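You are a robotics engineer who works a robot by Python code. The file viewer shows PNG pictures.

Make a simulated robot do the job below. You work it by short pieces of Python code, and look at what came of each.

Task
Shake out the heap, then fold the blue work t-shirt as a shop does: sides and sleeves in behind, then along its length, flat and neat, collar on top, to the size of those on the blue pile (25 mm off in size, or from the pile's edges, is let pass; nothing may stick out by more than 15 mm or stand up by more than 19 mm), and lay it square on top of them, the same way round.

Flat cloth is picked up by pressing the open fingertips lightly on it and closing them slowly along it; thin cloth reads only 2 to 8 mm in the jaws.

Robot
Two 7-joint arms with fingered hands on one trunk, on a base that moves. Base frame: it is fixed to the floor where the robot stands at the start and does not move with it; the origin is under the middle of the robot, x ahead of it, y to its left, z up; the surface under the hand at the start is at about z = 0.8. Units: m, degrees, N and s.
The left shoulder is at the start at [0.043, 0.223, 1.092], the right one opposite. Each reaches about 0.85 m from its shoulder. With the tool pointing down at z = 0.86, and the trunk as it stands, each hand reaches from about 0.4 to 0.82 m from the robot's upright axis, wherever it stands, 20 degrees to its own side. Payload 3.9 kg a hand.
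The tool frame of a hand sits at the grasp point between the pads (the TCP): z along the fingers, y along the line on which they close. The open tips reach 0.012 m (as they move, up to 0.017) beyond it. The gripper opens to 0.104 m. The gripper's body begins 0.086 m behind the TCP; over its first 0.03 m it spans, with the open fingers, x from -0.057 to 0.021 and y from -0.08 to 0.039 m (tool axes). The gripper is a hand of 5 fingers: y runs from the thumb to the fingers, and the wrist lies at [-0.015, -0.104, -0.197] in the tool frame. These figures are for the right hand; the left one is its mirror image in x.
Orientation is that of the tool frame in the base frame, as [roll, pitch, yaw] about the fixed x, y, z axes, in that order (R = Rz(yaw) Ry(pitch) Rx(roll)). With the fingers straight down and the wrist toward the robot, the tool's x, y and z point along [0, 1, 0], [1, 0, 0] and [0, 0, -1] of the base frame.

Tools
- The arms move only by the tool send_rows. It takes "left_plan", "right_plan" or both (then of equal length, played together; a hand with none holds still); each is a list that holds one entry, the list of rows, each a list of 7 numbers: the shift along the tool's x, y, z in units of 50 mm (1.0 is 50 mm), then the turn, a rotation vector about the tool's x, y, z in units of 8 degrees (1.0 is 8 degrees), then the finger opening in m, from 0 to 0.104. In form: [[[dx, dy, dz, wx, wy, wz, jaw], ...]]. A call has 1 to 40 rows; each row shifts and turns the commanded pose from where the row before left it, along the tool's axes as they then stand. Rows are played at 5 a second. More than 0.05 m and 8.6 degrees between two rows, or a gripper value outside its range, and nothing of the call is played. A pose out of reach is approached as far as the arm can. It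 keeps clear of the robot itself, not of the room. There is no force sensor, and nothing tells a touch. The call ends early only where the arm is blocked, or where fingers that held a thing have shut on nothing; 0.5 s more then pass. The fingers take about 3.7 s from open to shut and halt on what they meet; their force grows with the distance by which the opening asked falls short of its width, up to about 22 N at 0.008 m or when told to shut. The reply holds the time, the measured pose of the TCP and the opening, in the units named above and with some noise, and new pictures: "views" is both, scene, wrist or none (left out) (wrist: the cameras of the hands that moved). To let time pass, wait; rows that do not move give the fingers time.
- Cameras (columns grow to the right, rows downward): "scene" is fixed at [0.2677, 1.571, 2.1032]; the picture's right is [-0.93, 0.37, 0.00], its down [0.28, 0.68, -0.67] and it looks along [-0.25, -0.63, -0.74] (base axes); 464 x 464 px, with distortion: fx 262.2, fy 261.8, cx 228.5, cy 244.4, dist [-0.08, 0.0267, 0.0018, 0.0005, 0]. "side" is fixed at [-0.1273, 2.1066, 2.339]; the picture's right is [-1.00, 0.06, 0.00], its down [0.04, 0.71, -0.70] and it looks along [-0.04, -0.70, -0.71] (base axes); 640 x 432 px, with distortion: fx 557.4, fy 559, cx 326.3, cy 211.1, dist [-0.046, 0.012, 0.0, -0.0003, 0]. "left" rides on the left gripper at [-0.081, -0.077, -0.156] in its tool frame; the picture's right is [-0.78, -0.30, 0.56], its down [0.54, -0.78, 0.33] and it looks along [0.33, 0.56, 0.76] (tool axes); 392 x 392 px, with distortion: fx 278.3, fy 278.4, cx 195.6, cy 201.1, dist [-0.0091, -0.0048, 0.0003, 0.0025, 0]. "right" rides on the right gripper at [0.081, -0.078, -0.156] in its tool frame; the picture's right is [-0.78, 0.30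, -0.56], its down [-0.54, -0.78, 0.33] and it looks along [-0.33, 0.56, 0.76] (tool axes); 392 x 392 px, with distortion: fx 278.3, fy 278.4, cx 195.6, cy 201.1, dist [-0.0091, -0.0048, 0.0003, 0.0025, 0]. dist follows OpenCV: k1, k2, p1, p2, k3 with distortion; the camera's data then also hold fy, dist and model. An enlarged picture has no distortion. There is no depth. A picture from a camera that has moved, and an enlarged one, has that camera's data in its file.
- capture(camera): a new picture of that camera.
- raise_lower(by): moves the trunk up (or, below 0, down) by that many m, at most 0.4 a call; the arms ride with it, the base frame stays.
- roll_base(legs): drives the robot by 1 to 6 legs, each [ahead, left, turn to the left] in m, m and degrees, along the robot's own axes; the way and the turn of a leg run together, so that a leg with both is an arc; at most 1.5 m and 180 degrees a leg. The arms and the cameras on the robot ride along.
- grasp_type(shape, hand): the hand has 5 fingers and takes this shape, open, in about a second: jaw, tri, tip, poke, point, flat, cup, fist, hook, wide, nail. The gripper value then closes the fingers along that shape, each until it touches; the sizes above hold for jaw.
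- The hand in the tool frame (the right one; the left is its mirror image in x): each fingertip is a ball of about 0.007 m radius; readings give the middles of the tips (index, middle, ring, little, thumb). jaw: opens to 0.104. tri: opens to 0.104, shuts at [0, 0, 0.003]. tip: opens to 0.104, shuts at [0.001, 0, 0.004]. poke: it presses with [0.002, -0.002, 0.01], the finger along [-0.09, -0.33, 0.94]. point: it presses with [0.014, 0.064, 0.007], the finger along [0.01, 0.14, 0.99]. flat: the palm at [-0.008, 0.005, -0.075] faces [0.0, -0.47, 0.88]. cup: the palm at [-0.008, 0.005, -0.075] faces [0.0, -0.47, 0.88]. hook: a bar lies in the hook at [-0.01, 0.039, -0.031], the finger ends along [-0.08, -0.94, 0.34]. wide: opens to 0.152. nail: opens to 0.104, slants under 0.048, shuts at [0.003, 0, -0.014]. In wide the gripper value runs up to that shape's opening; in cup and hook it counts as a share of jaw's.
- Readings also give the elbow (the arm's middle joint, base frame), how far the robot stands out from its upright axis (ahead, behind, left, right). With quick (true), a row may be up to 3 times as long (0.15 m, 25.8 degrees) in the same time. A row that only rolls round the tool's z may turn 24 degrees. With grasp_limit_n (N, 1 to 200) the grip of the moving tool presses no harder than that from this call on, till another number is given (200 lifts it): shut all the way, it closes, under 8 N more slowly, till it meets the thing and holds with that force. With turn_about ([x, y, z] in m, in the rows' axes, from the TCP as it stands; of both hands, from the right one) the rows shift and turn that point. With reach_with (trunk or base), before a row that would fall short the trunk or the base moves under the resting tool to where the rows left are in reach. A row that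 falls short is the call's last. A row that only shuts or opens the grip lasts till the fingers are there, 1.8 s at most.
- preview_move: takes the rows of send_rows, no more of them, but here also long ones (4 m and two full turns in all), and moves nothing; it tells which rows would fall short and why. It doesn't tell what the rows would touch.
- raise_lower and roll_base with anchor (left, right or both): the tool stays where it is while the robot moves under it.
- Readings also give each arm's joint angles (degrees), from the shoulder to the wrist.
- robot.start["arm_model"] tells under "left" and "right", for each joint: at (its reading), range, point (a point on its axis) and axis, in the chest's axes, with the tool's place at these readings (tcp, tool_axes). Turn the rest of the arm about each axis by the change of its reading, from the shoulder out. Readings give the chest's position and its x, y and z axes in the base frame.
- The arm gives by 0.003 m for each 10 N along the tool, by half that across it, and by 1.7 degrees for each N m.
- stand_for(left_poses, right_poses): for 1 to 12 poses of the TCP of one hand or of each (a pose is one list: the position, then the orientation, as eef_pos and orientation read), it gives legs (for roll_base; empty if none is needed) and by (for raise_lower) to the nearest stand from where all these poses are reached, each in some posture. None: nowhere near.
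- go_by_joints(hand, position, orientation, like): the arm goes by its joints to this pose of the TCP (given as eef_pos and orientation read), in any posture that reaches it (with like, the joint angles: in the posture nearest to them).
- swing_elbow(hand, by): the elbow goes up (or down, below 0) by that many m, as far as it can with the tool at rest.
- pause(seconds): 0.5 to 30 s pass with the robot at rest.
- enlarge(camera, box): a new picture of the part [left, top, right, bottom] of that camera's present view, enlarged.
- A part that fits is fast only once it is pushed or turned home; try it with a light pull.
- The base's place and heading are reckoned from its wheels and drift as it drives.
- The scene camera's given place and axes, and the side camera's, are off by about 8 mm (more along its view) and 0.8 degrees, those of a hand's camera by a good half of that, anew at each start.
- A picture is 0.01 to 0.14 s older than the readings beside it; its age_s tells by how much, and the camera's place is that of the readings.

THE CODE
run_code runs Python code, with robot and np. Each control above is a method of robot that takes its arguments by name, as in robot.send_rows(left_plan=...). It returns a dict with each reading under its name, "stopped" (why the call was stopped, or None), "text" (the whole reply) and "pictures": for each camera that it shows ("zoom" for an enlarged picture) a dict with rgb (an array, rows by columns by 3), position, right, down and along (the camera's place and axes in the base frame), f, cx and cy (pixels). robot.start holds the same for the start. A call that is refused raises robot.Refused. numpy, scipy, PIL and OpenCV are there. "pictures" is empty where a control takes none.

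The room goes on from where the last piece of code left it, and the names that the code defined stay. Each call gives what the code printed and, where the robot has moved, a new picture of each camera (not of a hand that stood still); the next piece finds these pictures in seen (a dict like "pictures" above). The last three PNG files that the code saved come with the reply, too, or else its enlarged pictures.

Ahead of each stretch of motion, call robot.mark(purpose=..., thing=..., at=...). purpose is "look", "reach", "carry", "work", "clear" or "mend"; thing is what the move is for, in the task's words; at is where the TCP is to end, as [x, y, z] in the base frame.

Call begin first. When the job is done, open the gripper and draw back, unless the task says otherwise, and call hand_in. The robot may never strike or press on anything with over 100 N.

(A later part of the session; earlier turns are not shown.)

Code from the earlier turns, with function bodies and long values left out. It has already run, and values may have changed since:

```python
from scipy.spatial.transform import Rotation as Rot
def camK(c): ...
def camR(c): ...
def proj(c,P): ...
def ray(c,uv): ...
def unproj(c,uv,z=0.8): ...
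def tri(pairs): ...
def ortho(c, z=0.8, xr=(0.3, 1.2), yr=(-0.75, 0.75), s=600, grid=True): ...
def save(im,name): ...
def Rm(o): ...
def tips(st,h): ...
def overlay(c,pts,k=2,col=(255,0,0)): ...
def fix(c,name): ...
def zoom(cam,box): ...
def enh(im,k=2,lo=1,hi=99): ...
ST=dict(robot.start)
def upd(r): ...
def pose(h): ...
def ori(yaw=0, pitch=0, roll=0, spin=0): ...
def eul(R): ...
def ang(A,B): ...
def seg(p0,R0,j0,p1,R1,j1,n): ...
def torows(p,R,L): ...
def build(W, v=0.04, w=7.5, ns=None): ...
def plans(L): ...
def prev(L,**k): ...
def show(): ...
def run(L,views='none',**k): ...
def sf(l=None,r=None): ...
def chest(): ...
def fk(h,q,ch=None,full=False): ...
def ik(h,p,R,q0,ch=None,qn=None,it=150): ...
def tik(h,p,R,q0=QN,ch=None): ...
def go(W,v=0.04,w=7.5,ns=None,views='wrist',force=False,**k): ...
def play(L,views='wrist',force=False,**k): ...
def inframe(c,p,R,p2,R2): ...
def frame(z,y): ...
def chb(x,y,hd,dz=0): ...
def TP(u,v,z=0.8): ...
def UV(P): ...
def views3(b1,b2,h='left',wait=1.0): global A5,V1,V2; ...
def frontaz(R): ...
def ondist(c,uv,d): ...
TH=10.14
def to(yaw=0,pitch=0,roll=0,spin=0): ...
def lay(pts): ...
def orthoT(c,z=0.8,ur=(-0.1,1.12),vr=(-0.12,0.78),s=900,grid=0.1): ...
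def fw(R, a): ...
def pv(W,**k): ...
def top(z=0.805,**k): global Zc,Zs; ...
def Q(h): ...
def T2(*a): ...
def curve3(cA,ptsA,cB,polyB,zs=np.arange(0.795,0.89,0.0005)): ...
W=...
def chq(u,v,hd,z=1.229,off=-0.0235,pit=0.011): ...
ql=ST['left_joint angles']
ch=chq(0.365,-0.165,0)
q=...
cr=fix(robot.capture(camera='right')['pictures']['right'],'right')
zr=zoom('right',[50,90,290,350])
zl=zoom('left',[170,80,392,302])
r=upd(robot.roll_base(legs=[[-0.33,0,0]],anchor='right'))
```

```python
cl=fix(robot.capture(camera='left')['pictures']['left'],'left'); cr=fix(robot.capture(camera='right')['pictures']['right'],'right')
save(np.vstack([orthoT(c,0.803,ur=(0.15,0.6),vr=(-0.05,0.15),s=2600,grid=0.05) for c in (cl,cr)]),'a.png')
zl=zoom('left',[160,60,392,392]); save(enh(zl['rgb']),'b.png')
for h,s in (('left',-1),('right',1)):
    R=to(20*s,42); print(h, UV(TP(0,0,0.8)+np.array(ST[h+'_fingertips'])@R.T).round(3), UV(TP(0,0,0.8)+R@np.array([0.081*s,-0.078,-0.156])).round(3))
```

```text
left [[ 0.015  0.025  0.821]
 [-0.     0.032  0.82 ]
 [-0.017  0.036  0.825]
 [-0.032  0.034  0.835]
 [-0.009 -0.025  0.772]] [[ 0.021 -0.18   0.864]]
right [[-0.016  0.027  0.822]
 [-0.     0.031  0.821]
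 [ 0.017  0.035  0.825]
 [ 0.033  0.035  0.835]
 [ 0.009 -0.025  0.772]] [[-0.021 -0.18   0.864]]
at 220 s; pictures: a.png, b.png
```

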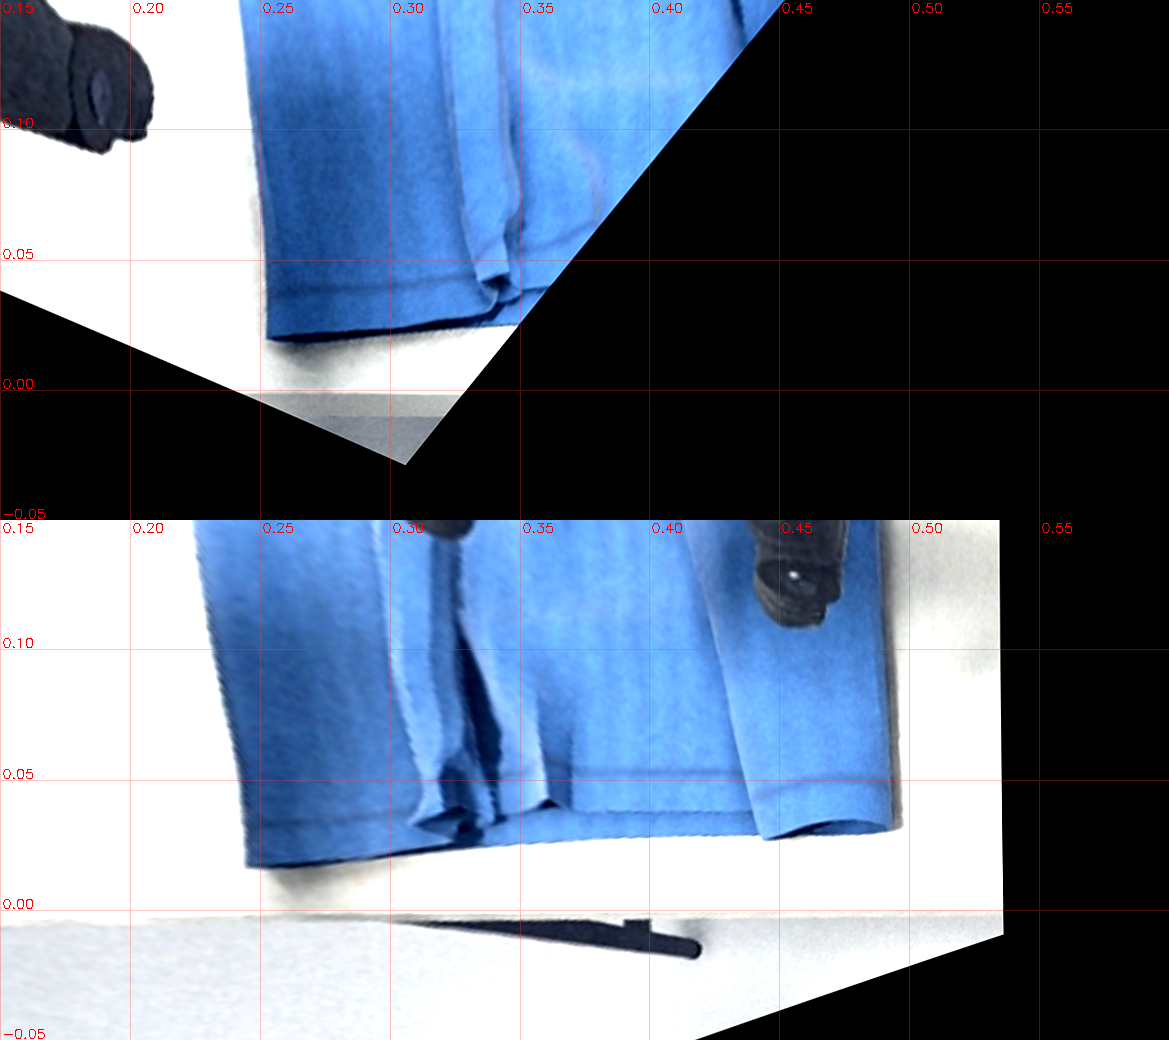

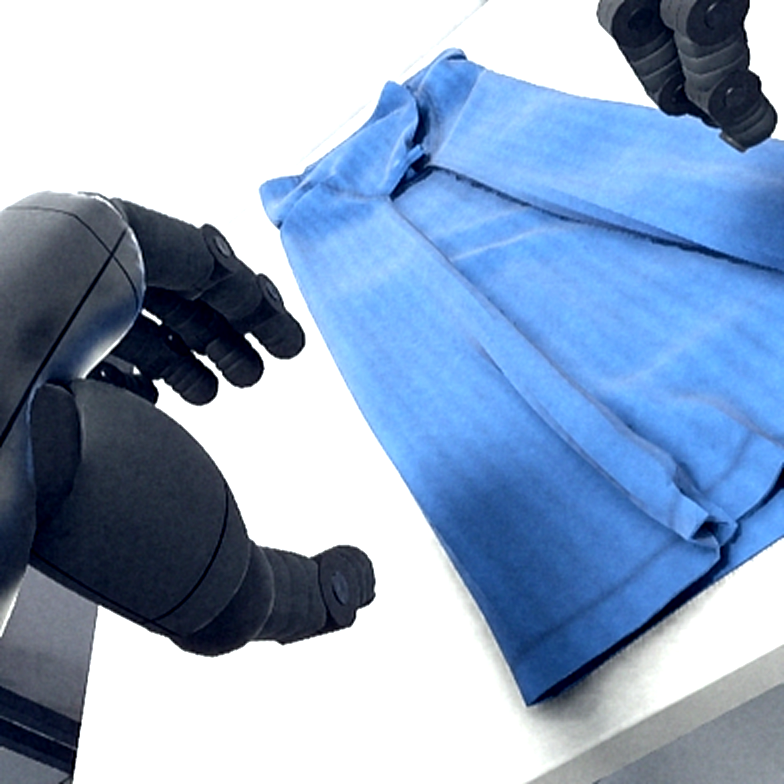

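```python
SG={'left':-1,'right':1}
def ftip(h,P,R,w):  # TCP pose that puts the point between index and middle tips at P
    return (np.array(P)-R@np.array([-0.0025*SG[h],w/2+0.007,0.0045]),R,w)
def both(f): return {h:f(h) for h in ('left','right')}
U0={'left':0.288,'right':0.465}; V0={'left':0.058,'right':0.062}
Wa=both(lambda h:[ftip(h,TP(U0[h],V0[h],0.875),to(20*SG[h],35),0.098),ftip(h,TP(U0[h],V0[h],0.838),to(20*SG[h],35),0.098)])
U1={'left':0.276,'right':0.467}
Wb=both(lambda h:[ftip(h,TP(U0[h],V0[h],0.8105),to(20*SG[h],35),0.098),ftip(h,TP(U1[h],-0.007,0.8105),to(20*SG[h],52),0.06),ftip(h,TP(U1[h],-0.007,0.812),to(20*SG[h],52),0.0),(TP(U1[h],-0.10,0.90),to(20*SG[h],45),0),(TP(U1[h],-0.12,1.03),to(20*SG[h],25),0)])
pv({h:Wa[h]+Wb[h] for h in Wa},v=0.045)
robot.mark(purpose='reach',thing='blue work t-shirt: hem end',at=Wb['right'][0][0].tolist())
r=go(Wa,v=0.035,views='none')
for h in SG: print(h,UV(tips(ST,h)).round(3))
cl=fix(robot.capture(camera='left')['pictures']['left'],'left'); cr=fix(robot.capture(camera='right')['pictures']['right'],'right'); save(np.hstack([enh(cl['rgb']),enh(cr['rgb'])]),'c.png')
z1=zoom('side',[140,100,240,170]); save(enh(z1['rgb']),'a.png')
```

```text
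['right hand would fall short: row 21 (row 21: joint 4 at its end (1 is at the shoulder); short by 0.017 m and 2.0 degrees; the last pose is in reach with the trunk moved by -0.25 m; with reach_with the robot looks for a p']
left [0.3954, 0.1446, 0.809] [145.2, 0.0, 80.0] w 0.0965 elb [-0.058, 0.344, 0.954] q [18.4, 28.7, -47.7, 93.4, -23.8, -25.4, 60.7]
right [0.4363, -0.0571, 0.8106] [144.9, 0.0, 120.3] w 0.0966 elb [0.042, -0.367, 0.935] q [10.7, 24.6, -33.0, 93.9, -7.6, -20.7, 35.6]
t 223.3 base [-0.1062, -0.0395, 10.8] chest [-0.13, -0.0435, 1.2295] [0.9828, 0.1847, -0.0098] trunk [-0.344, 0.048] stopped None
left [[ 0.296  0.055  0.838]
 [ 0.281  0.061  0.838]
 [ 0.263  0.065  0.841]
 [ 0.245  0.059  0.855]
 [ 0.258 -0.031  0.775]]
right [[ 0.457  0.057  0.839]
 [ 0.474  0.065  0.84 ]
 [ 0.489  0.07   0.842]
 [ 0.508  0.062  0.854]
 [ 0.497 -0.026  0.776]]
at 223 s; pictures: scene, right, left, side, c.png, a.png
```

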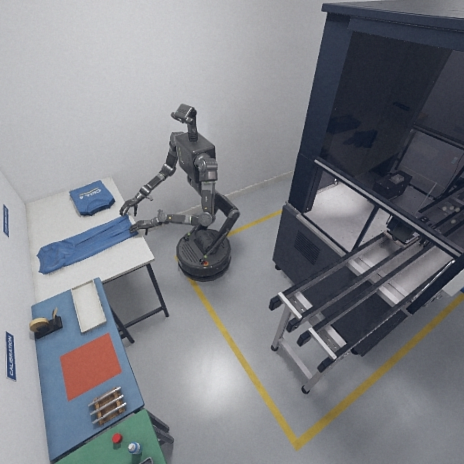

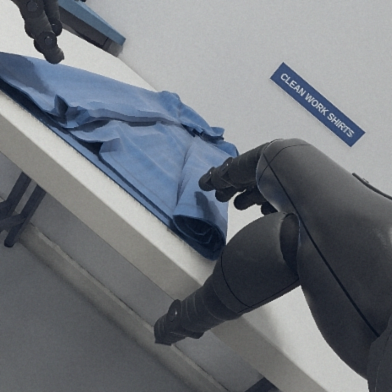

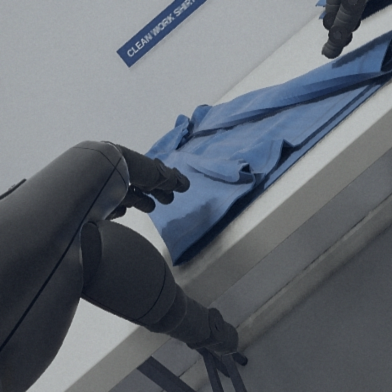

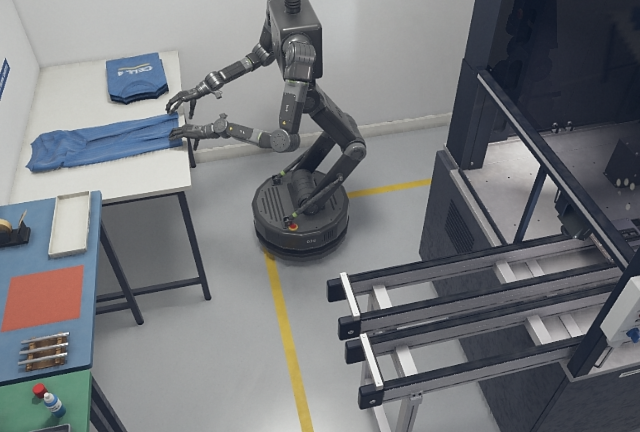

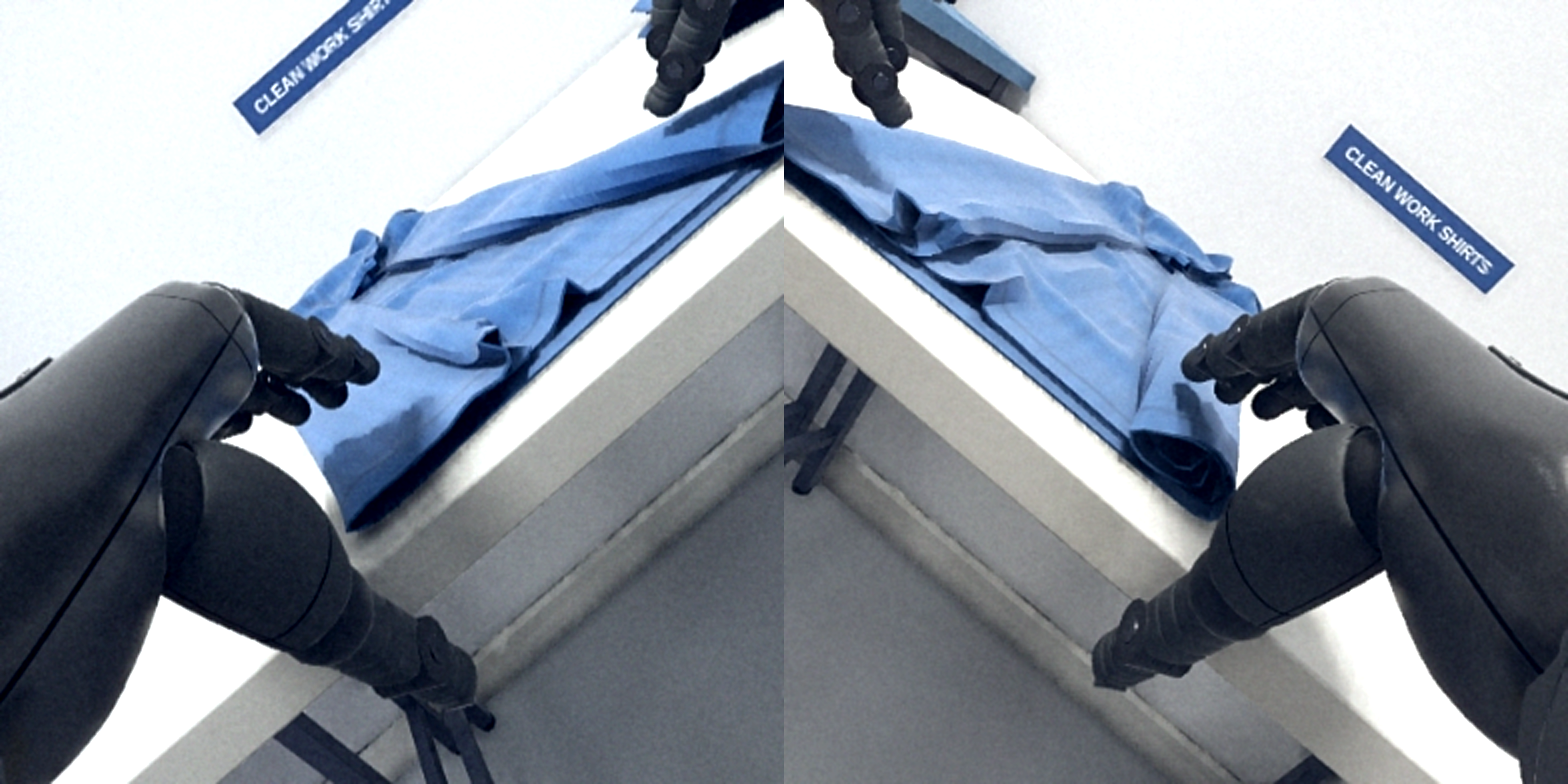

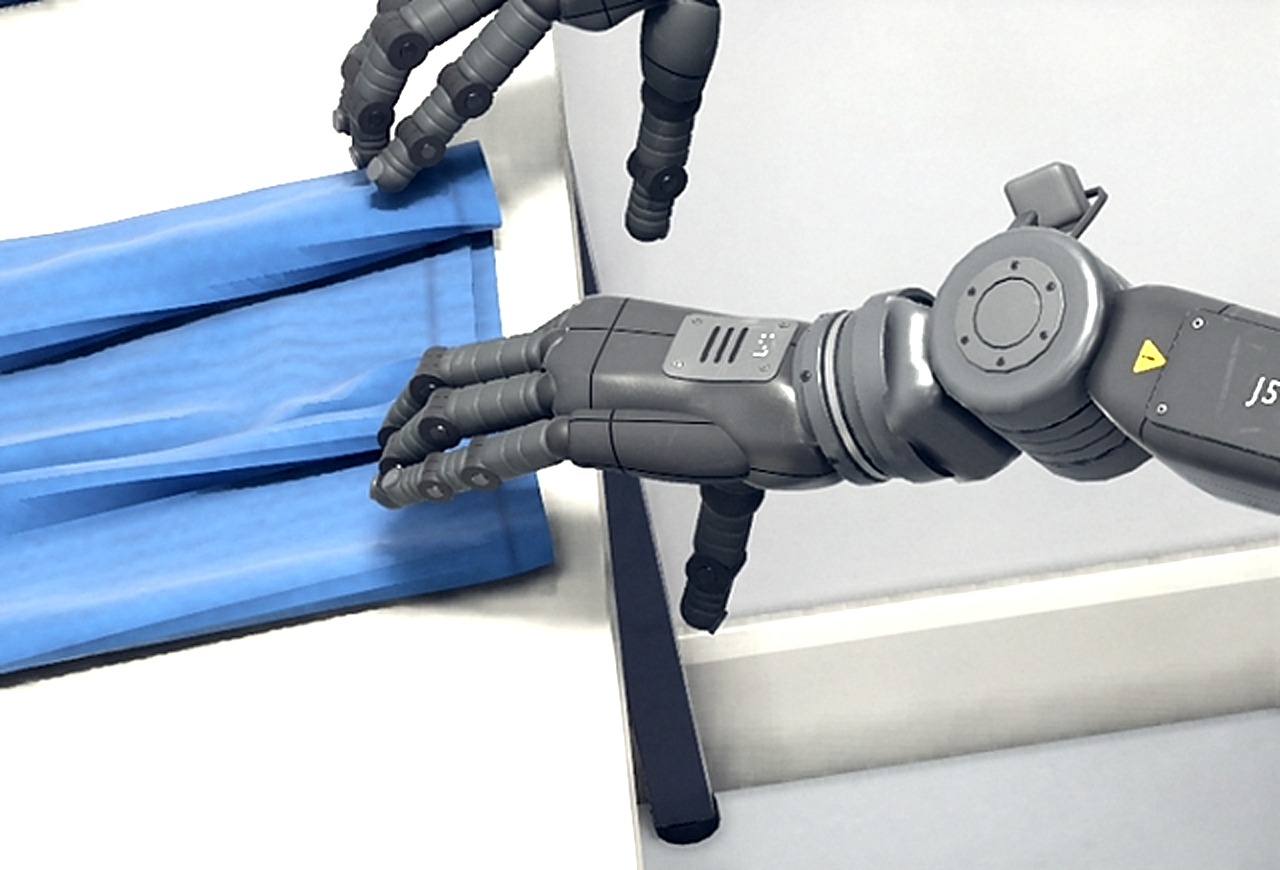

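```python
robot.mark(purpose='work',thing='blue work t-shirt: slide hem over the edge',at=Wb['right'][1][0].tolist())
W=both(lambda h:[ftip(h,TP(U0[h],V0[h],0.810),to(20*SG[h],35),0.098),ftip(h,TP((U0[h]+U1[h])/2,0.027,0.810),to(20*SG[h],43),0.08),ftip(h,TP(U1[h],-0.005,0.810),to(20*SG[h],52),0.062)])
r=go(W,v=0.012,views='none')
for h in SG: print(h,UV(tips(ST,h)).round(3))
cl=fix(robot.capture(camera='left')['pictures']['left'],'left'); cr=fix(robot.capture(camera='right')['pictures']['right'],'right'); save(np.hstack([enh(cl['rgb']),enh(cr['rgb'])]),'c.png')
top(ur=(-0.1,0.8),s=850)
```

```text
left [0.3514, 0.1413, 0.784] [127.8, 0.1, 80.2] w 0.0608 elb [-0.154, 0.173, 0.902] q [-6.9, -0.6, -6.3, 85.9, -54.8, 17.5, 51.9]
right [0.3874, -0.06, 0.7838] [128.0, -0.2, 120.1] w 0.0598 elb [-0.061, -0.302, 0.905] q [-6.3, 8.4, -14.0, 86.8, -22.0, 12.3, 28.1]
t 225.6 base [-0.1062, -0.0395, 10.8] chest [-0.1313, -0.0438, 1.2295] [0.9828, 0.1846, -0.0087] trunk [-0.344, 0.048] stopped None
left [[ 0.283 -0.011  0.811]
 [ 0.268 -0.004  0.812]
 [ 0.251 -0.001  0.814]
 [ 0.235 -0.003  0.823]
 [ 0.263 -0.051  0.752]]
right [[ 0.459 -0.01   0.811]
 [ 0.475 -0.003  0.812]
 [ 0.491 -0.001  0.814]
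 [ 0.508 -0.005  0.821]
 [ 0.479 -0.05   0.755]]
at 227 s; pictures: scene, right, left, side, c.png, a.png, b.png
```

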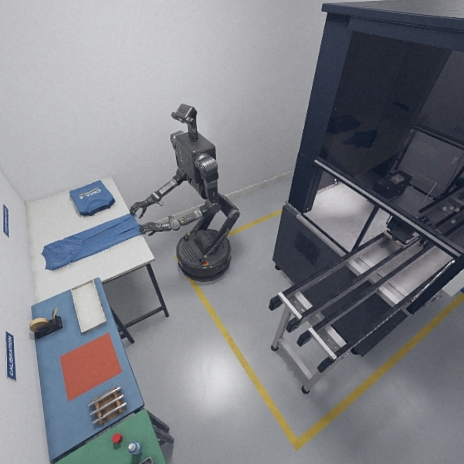

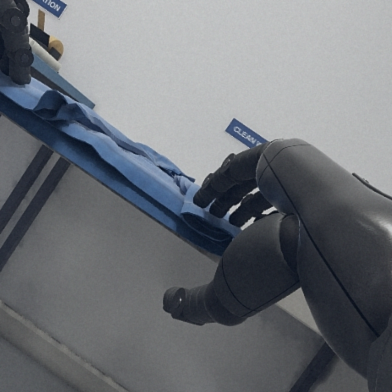

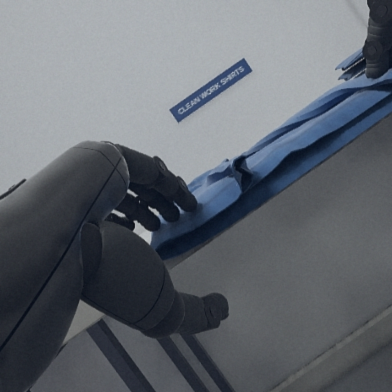

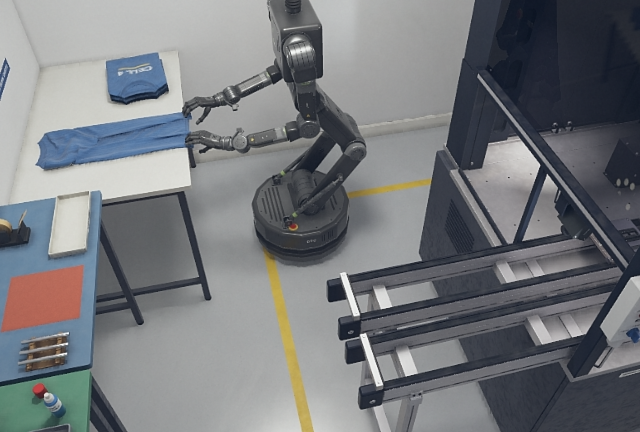

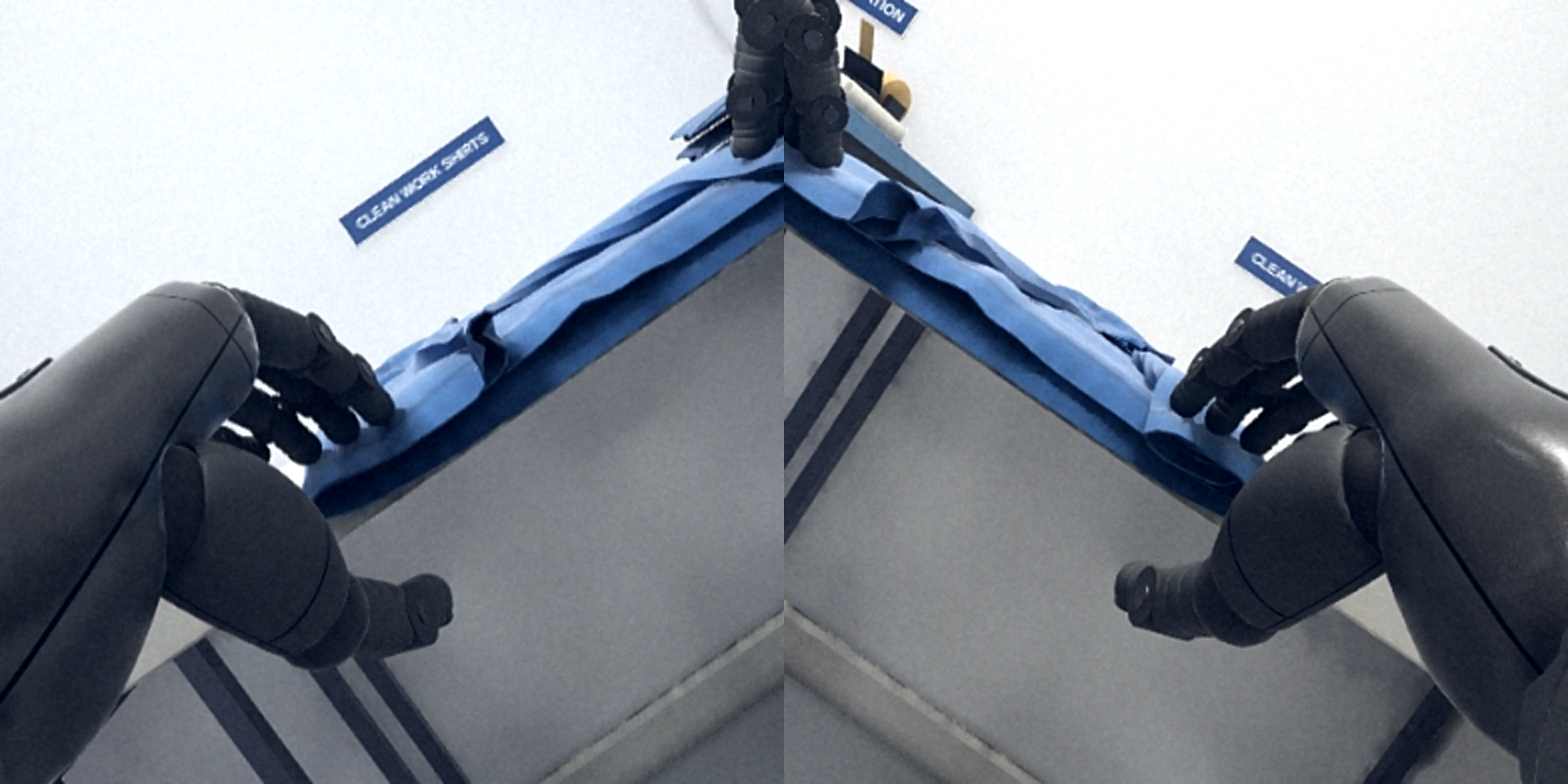

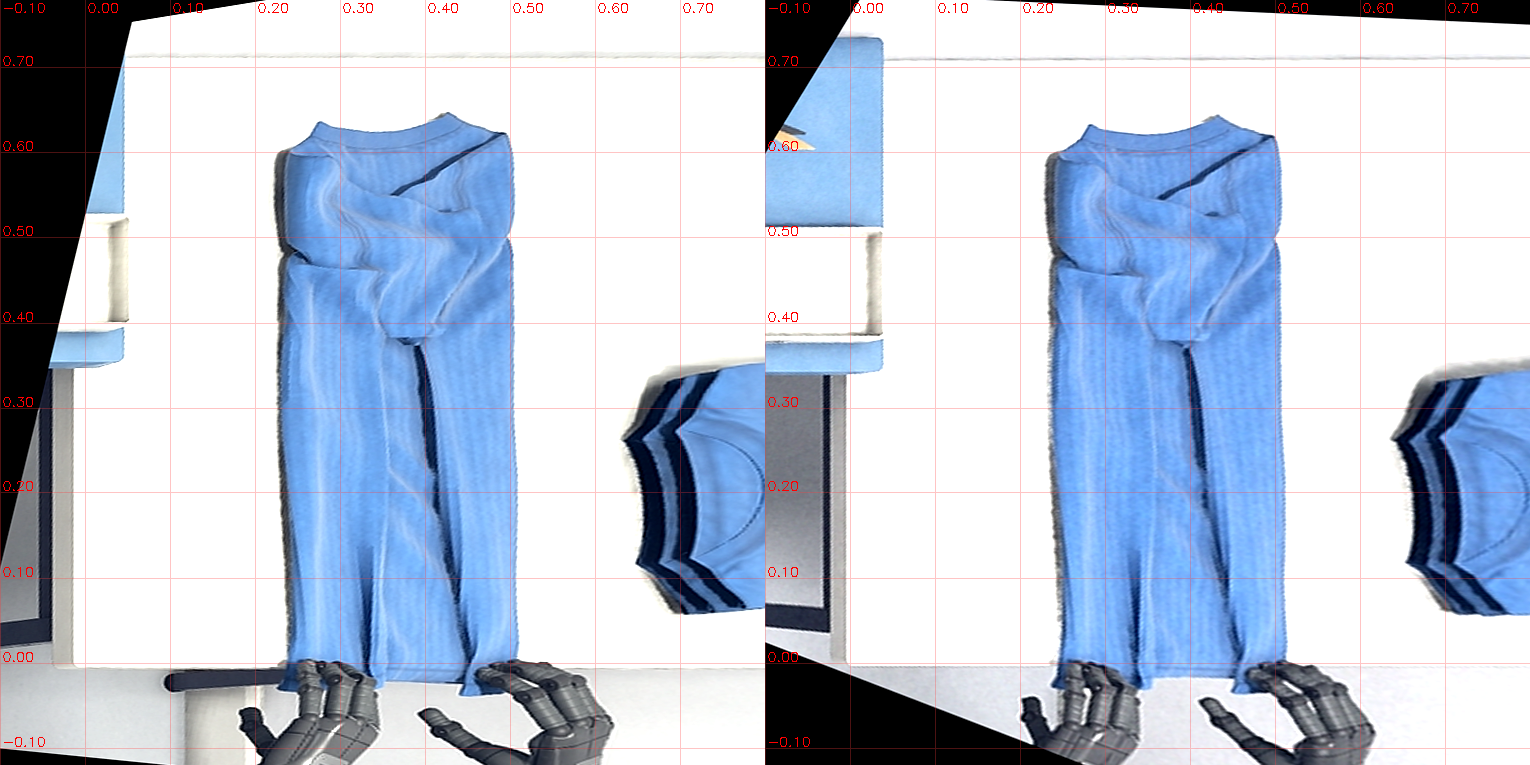

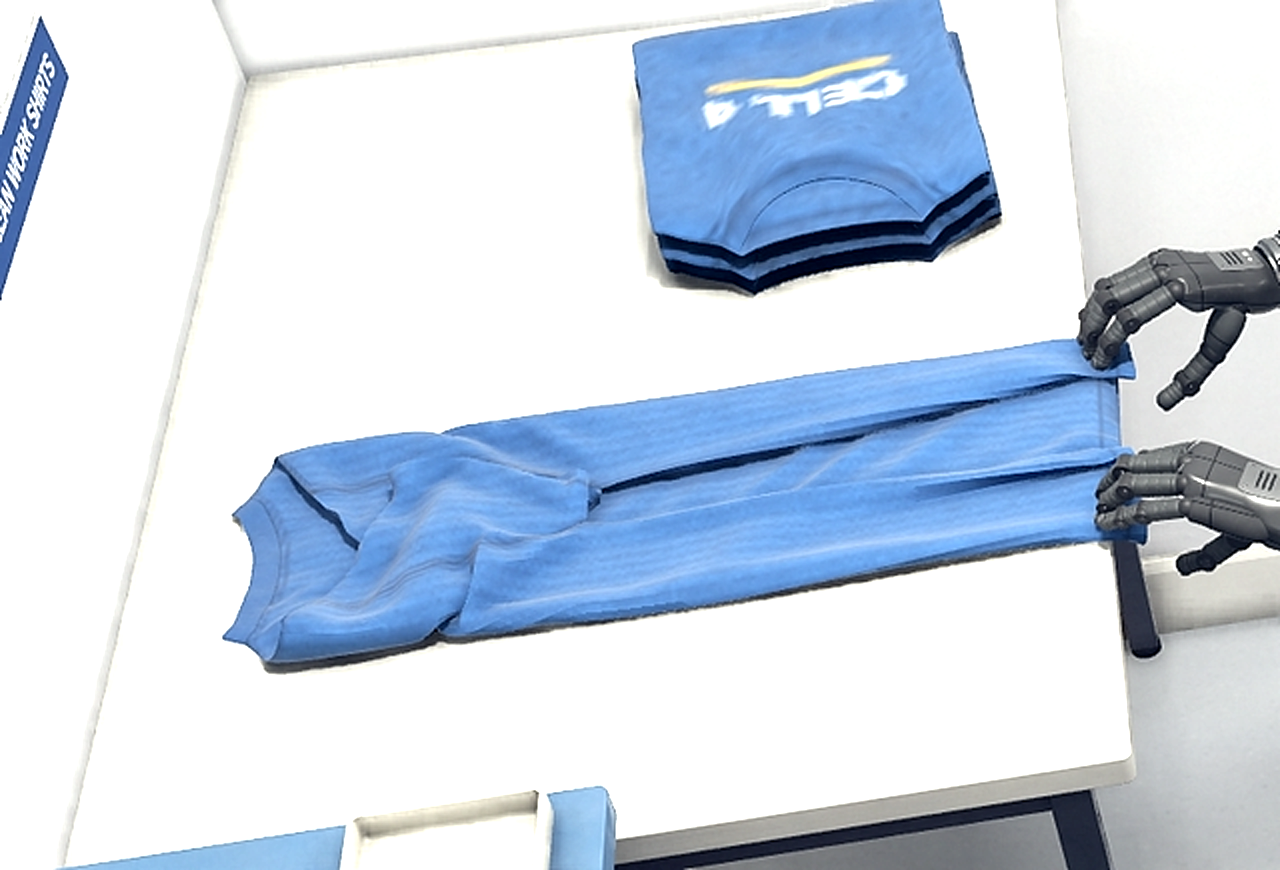

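```python
robot.mark(purpose='reach',thing='blue work t-shirt: hem corners',at=TP(0.467,-0.012,0.803).tolist())
W=both(lambda h:[ftip(h,TP(U1[h],-0.003,0.8115),to(20*SG[h],74),0.036),ftip(h,TP(U1[h],-0.008,0.8125),to(20*SG[h],72),0.012),ftip(h,TP(U1[h],-0.011,0.8125),to(20*SG[h],70),0.0),None])
r=go(W,v=0.02,w=5,ns=[5,5,2,2],views='none')
for h in SG: print(h,UV(tips(ST,h)).round(3))
zl=zoom('left',[120,130,320,330]); zr=zoom('right',[72,130,272,330]); save(np.hstack([enh(zl['rgb']),enh(zr['rgb'])]),'c.png')
```

```text
left [0.3671, 0.1376, 0.8085] [109.7, -0.3, 80.4] w 0.0 elb [-0.123, 0.18, 0.902] q [-1.5, -0.4, -8.2, 71.5, -18.8, 39.5, 17.5]
right [0.4, -0.0507, 0.8089] [109.5, 0.3, 120.3] w 0.0 elb [-0.047, -0.253, 0.901] q [-2.4, -0.1, -5.5, 72.4, -21.3, 40.4, 20.1]
t 230.1 base [-0.1061, -0.0395, 10.8] chest [-0.1316, -0.0438, 1.2294] [0.9828, 0.1846, -0.0085] trunk [-0.344, 0.048] stopped None
left [[ 0.283 -0.013  0.812]
 [ 0.266 -0.007  0.812]
 [ 0.251 -0.006  0.81 ]
 [ 0.231 -0.013  0.815]
 [ 0.275 -0.017  0.798]]
right [[ 0.461 -0.013  0.814]
 [ 0.475 -0.007  0.813]
 [ 0.493 -0.007  0.811]
 [ 0.511 -0.014  0.815]
 [ 0.468 -0.018  0.798]]
at 230 s; pictures: scene, right, left, side, c.png
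```

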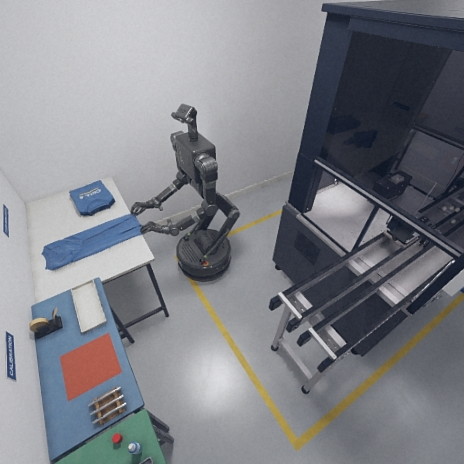

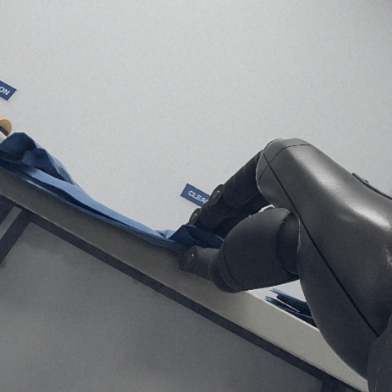

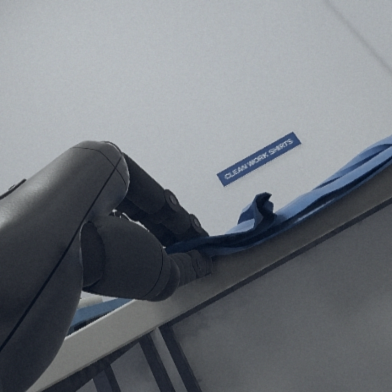

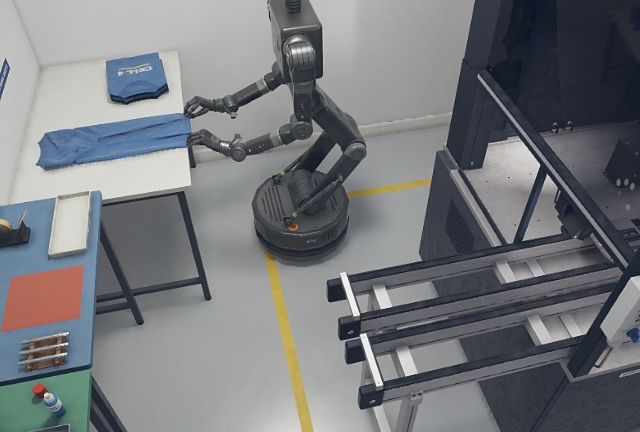

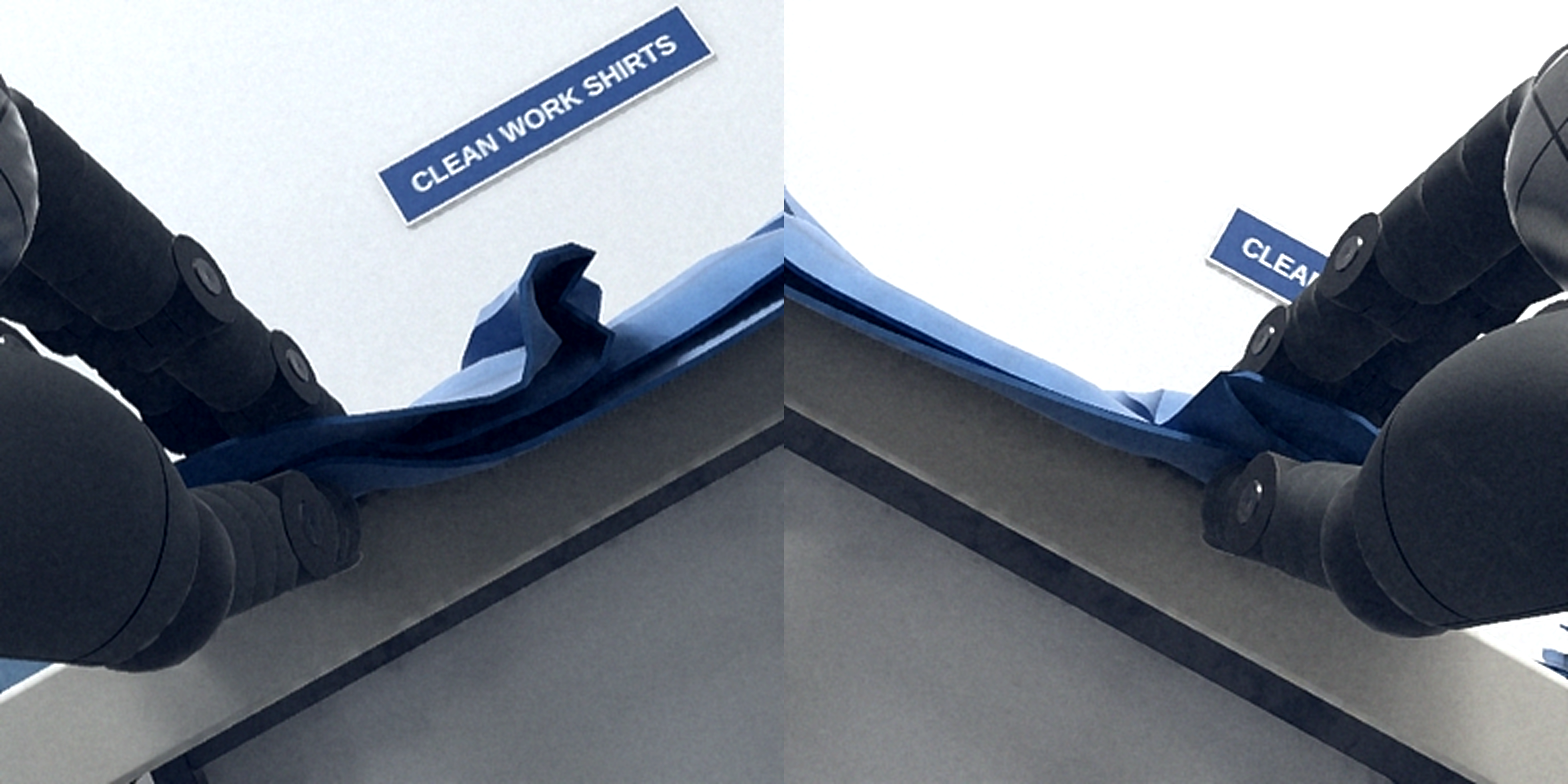

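```python
UH={'left':0.274,'right':0.468}
W1=both(lambda h:[(TP(UH[h],-0.105,0.82),to(20*SG[h],64),0),(TP(UH[h],-0.135,0.835),to(20*SG[h],58),0),(TP(UH[h],-0.147,0.86),to(20*SG[h],52),0)])
W2=both(lambda h:[(TP(UH[h],-0.135,0.93),to(20*SG[h],42),0),(TP(UH[h],-0.10,1.0),to(20*SG[h],30),0),(TP(UH[h],-0.07,1.04),to(20*SG[h],22),0)])
pv({h:W1[h]+W2[h] for h in W1},v=0.045)
```

```text
['every row is in reach']
at 231 s; pictures: scene, side
```

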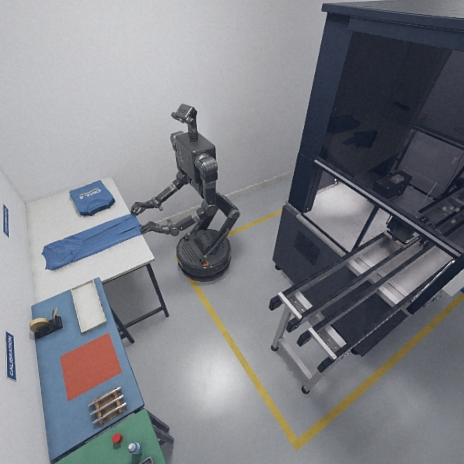

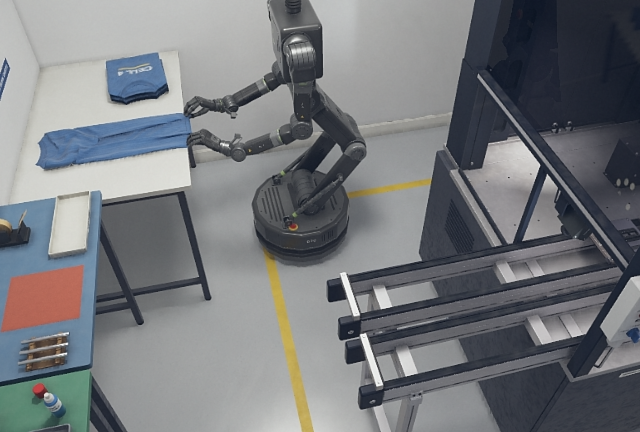

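```python
robot.mark(purpose='work',thing='blue work t-shirt: draw in and fold along its length',at=TP(0.468,-0.147,0.86).tolist())
r=go(W1,v=0.12,w=9,views='none',quick=True)
top(ur=(-0.1,0.8),vr=(-0.2,0.72),s=850)
```

```text
left [0.2411, 0.1171, 0.859] [128.1, 0.1, 80.0] w 0.0 elb [-0.268, 0.218, 0.933] q [-26.0, 11.5, -16.8, 116.0, -20.9, 1.6, 23.5]
right [0.2745, -0.0733, 0.8581] [128.5, -0.1, 119.9] w 0.0 elb [-0.17, -0.34, 0.936] q [-27.4, 11.7, -14.9, 116.8, -23.7, 1.7, 26.8]
t 232.6 base [-0.1062, -0.0395, 10.8] chest [-0.1327, -0.0441, 1.2293] [0.9828, 0.1846, -0.0076] trunk [-0.344, 0.048] stopped None
at 233 s; pictures: scene, right, left, side, a.png, b.png
```

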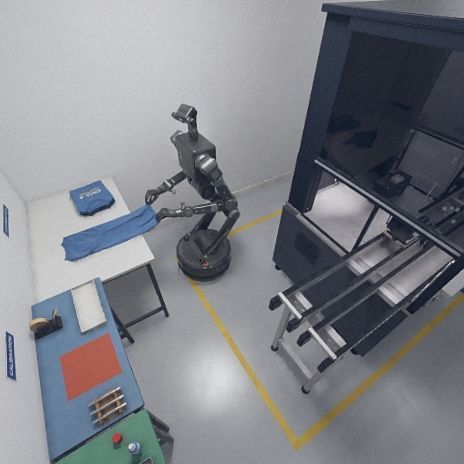

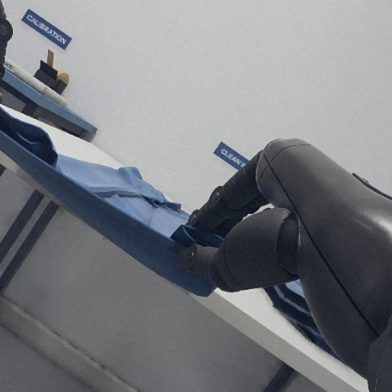

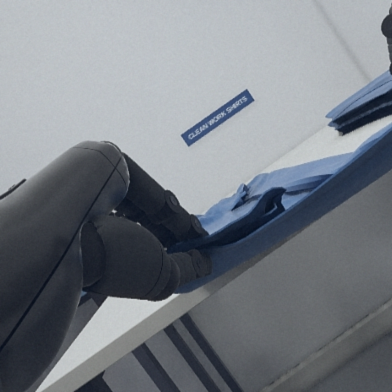

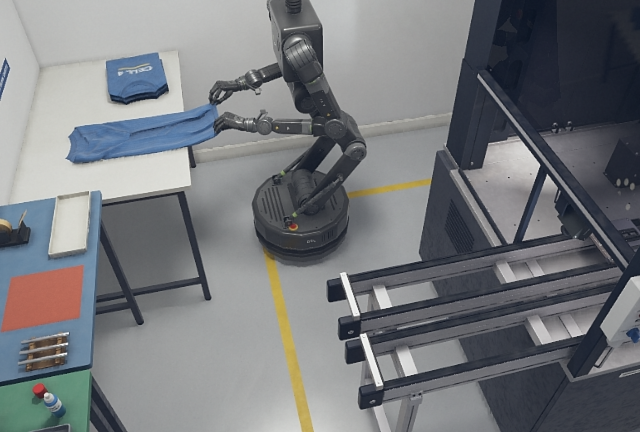

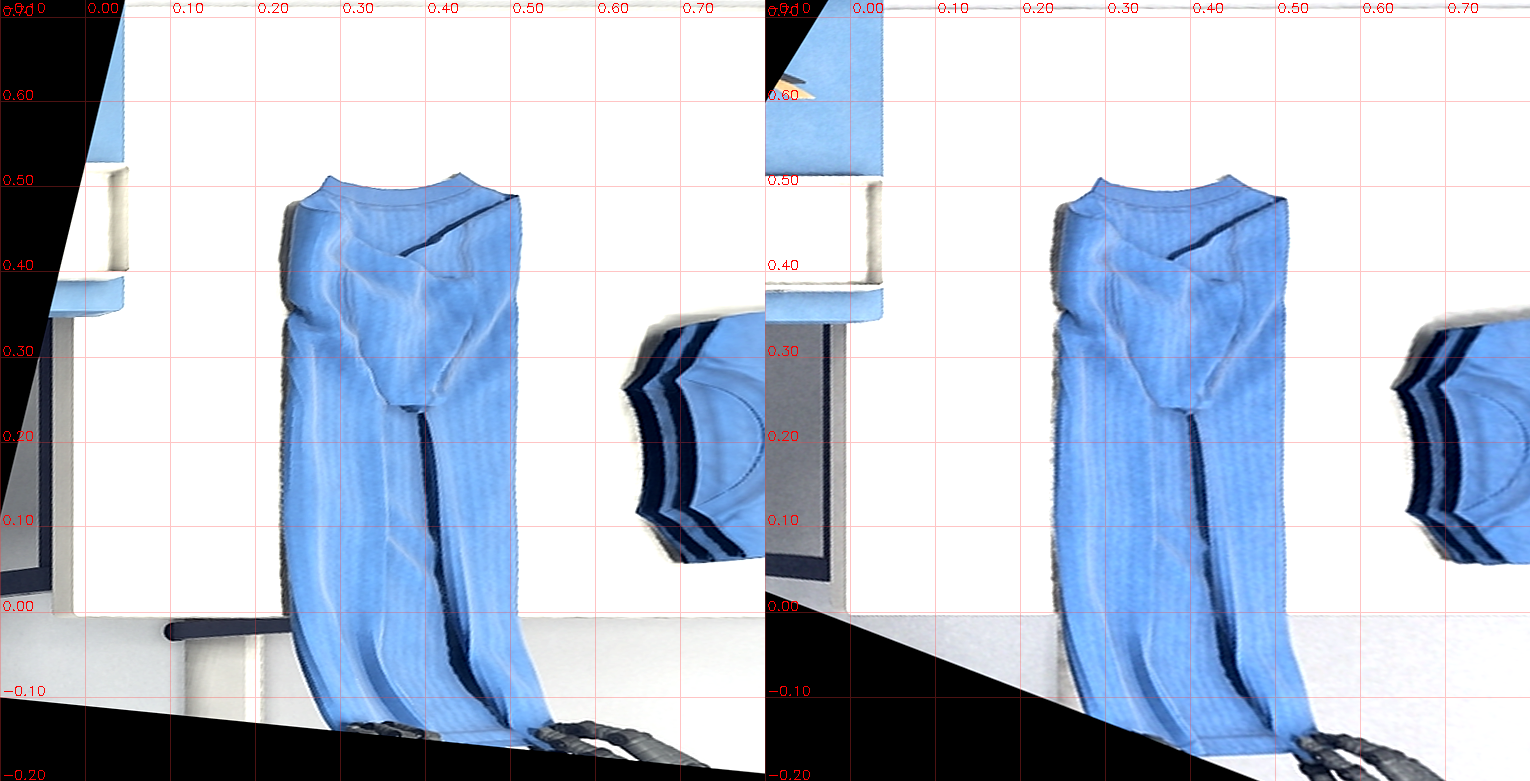

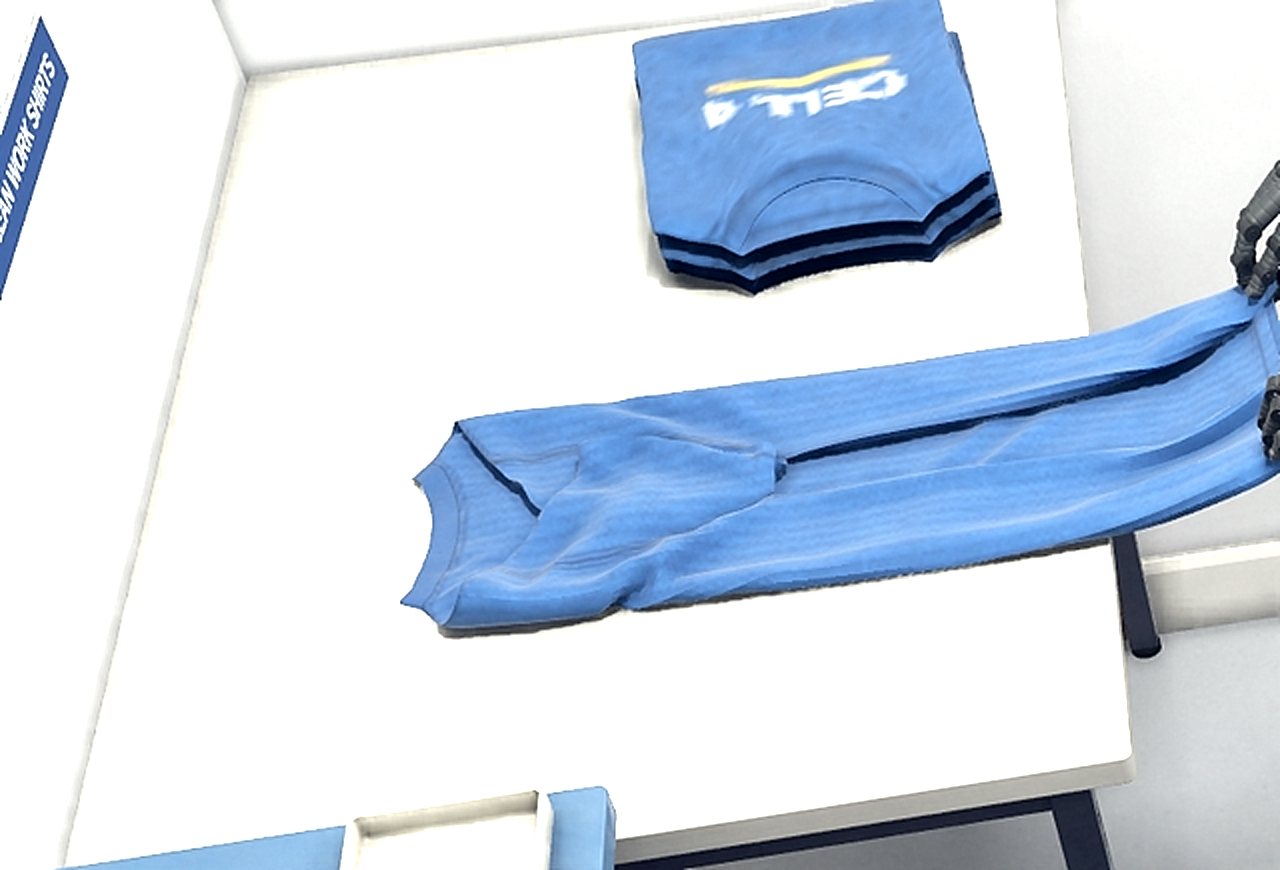

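```python
robot.mark(purpose='work',thing='blue work t-shirt: fold along its length',at=TP(0.468,-0.075,1.035).tolist())
W2=both(lambda h:[(TP(UH[h],-0.143,0.93),to(20*SG[h],42),0),(TP(UH[h],-0.11,1.0),to(20*SG[h],30),0),(TP(UH[h],-0.075,1.035),to(20*SG[h],22),0)])
r=go(W2,v=0.035,views='none')
top(ur=(-0.1,0.8),vr=(-0.2,0.72),s=850)
```

```text
left [0.311, 0.129, 1.0344] [158.0, -0.1, 80.0] w 0.0 elb [-0.007, 0.3, 0.949] q [24.6, 17.8, -25.0, 134.4, 14.9, -88.2, 20.0]
right [0.3454, -0.0622, 1.0345] [158.2, 0.1, 120.3] w 0.0 elb [0.111, -0.344, 0.957] q [24.6, 22.3, -24.3, 135.5, 17.6, -87.2, 22.7]
t 235.5 base [-0.1062, -0.0395, 10.8] chest [-0.1299, -0.0436, 1.2293] [0.9828, 0.1846, -0.0099] trunk [-0.344, 0.048] stopped None
at 236 s; pictures: scene, right, left, side, a.png, b.png
```

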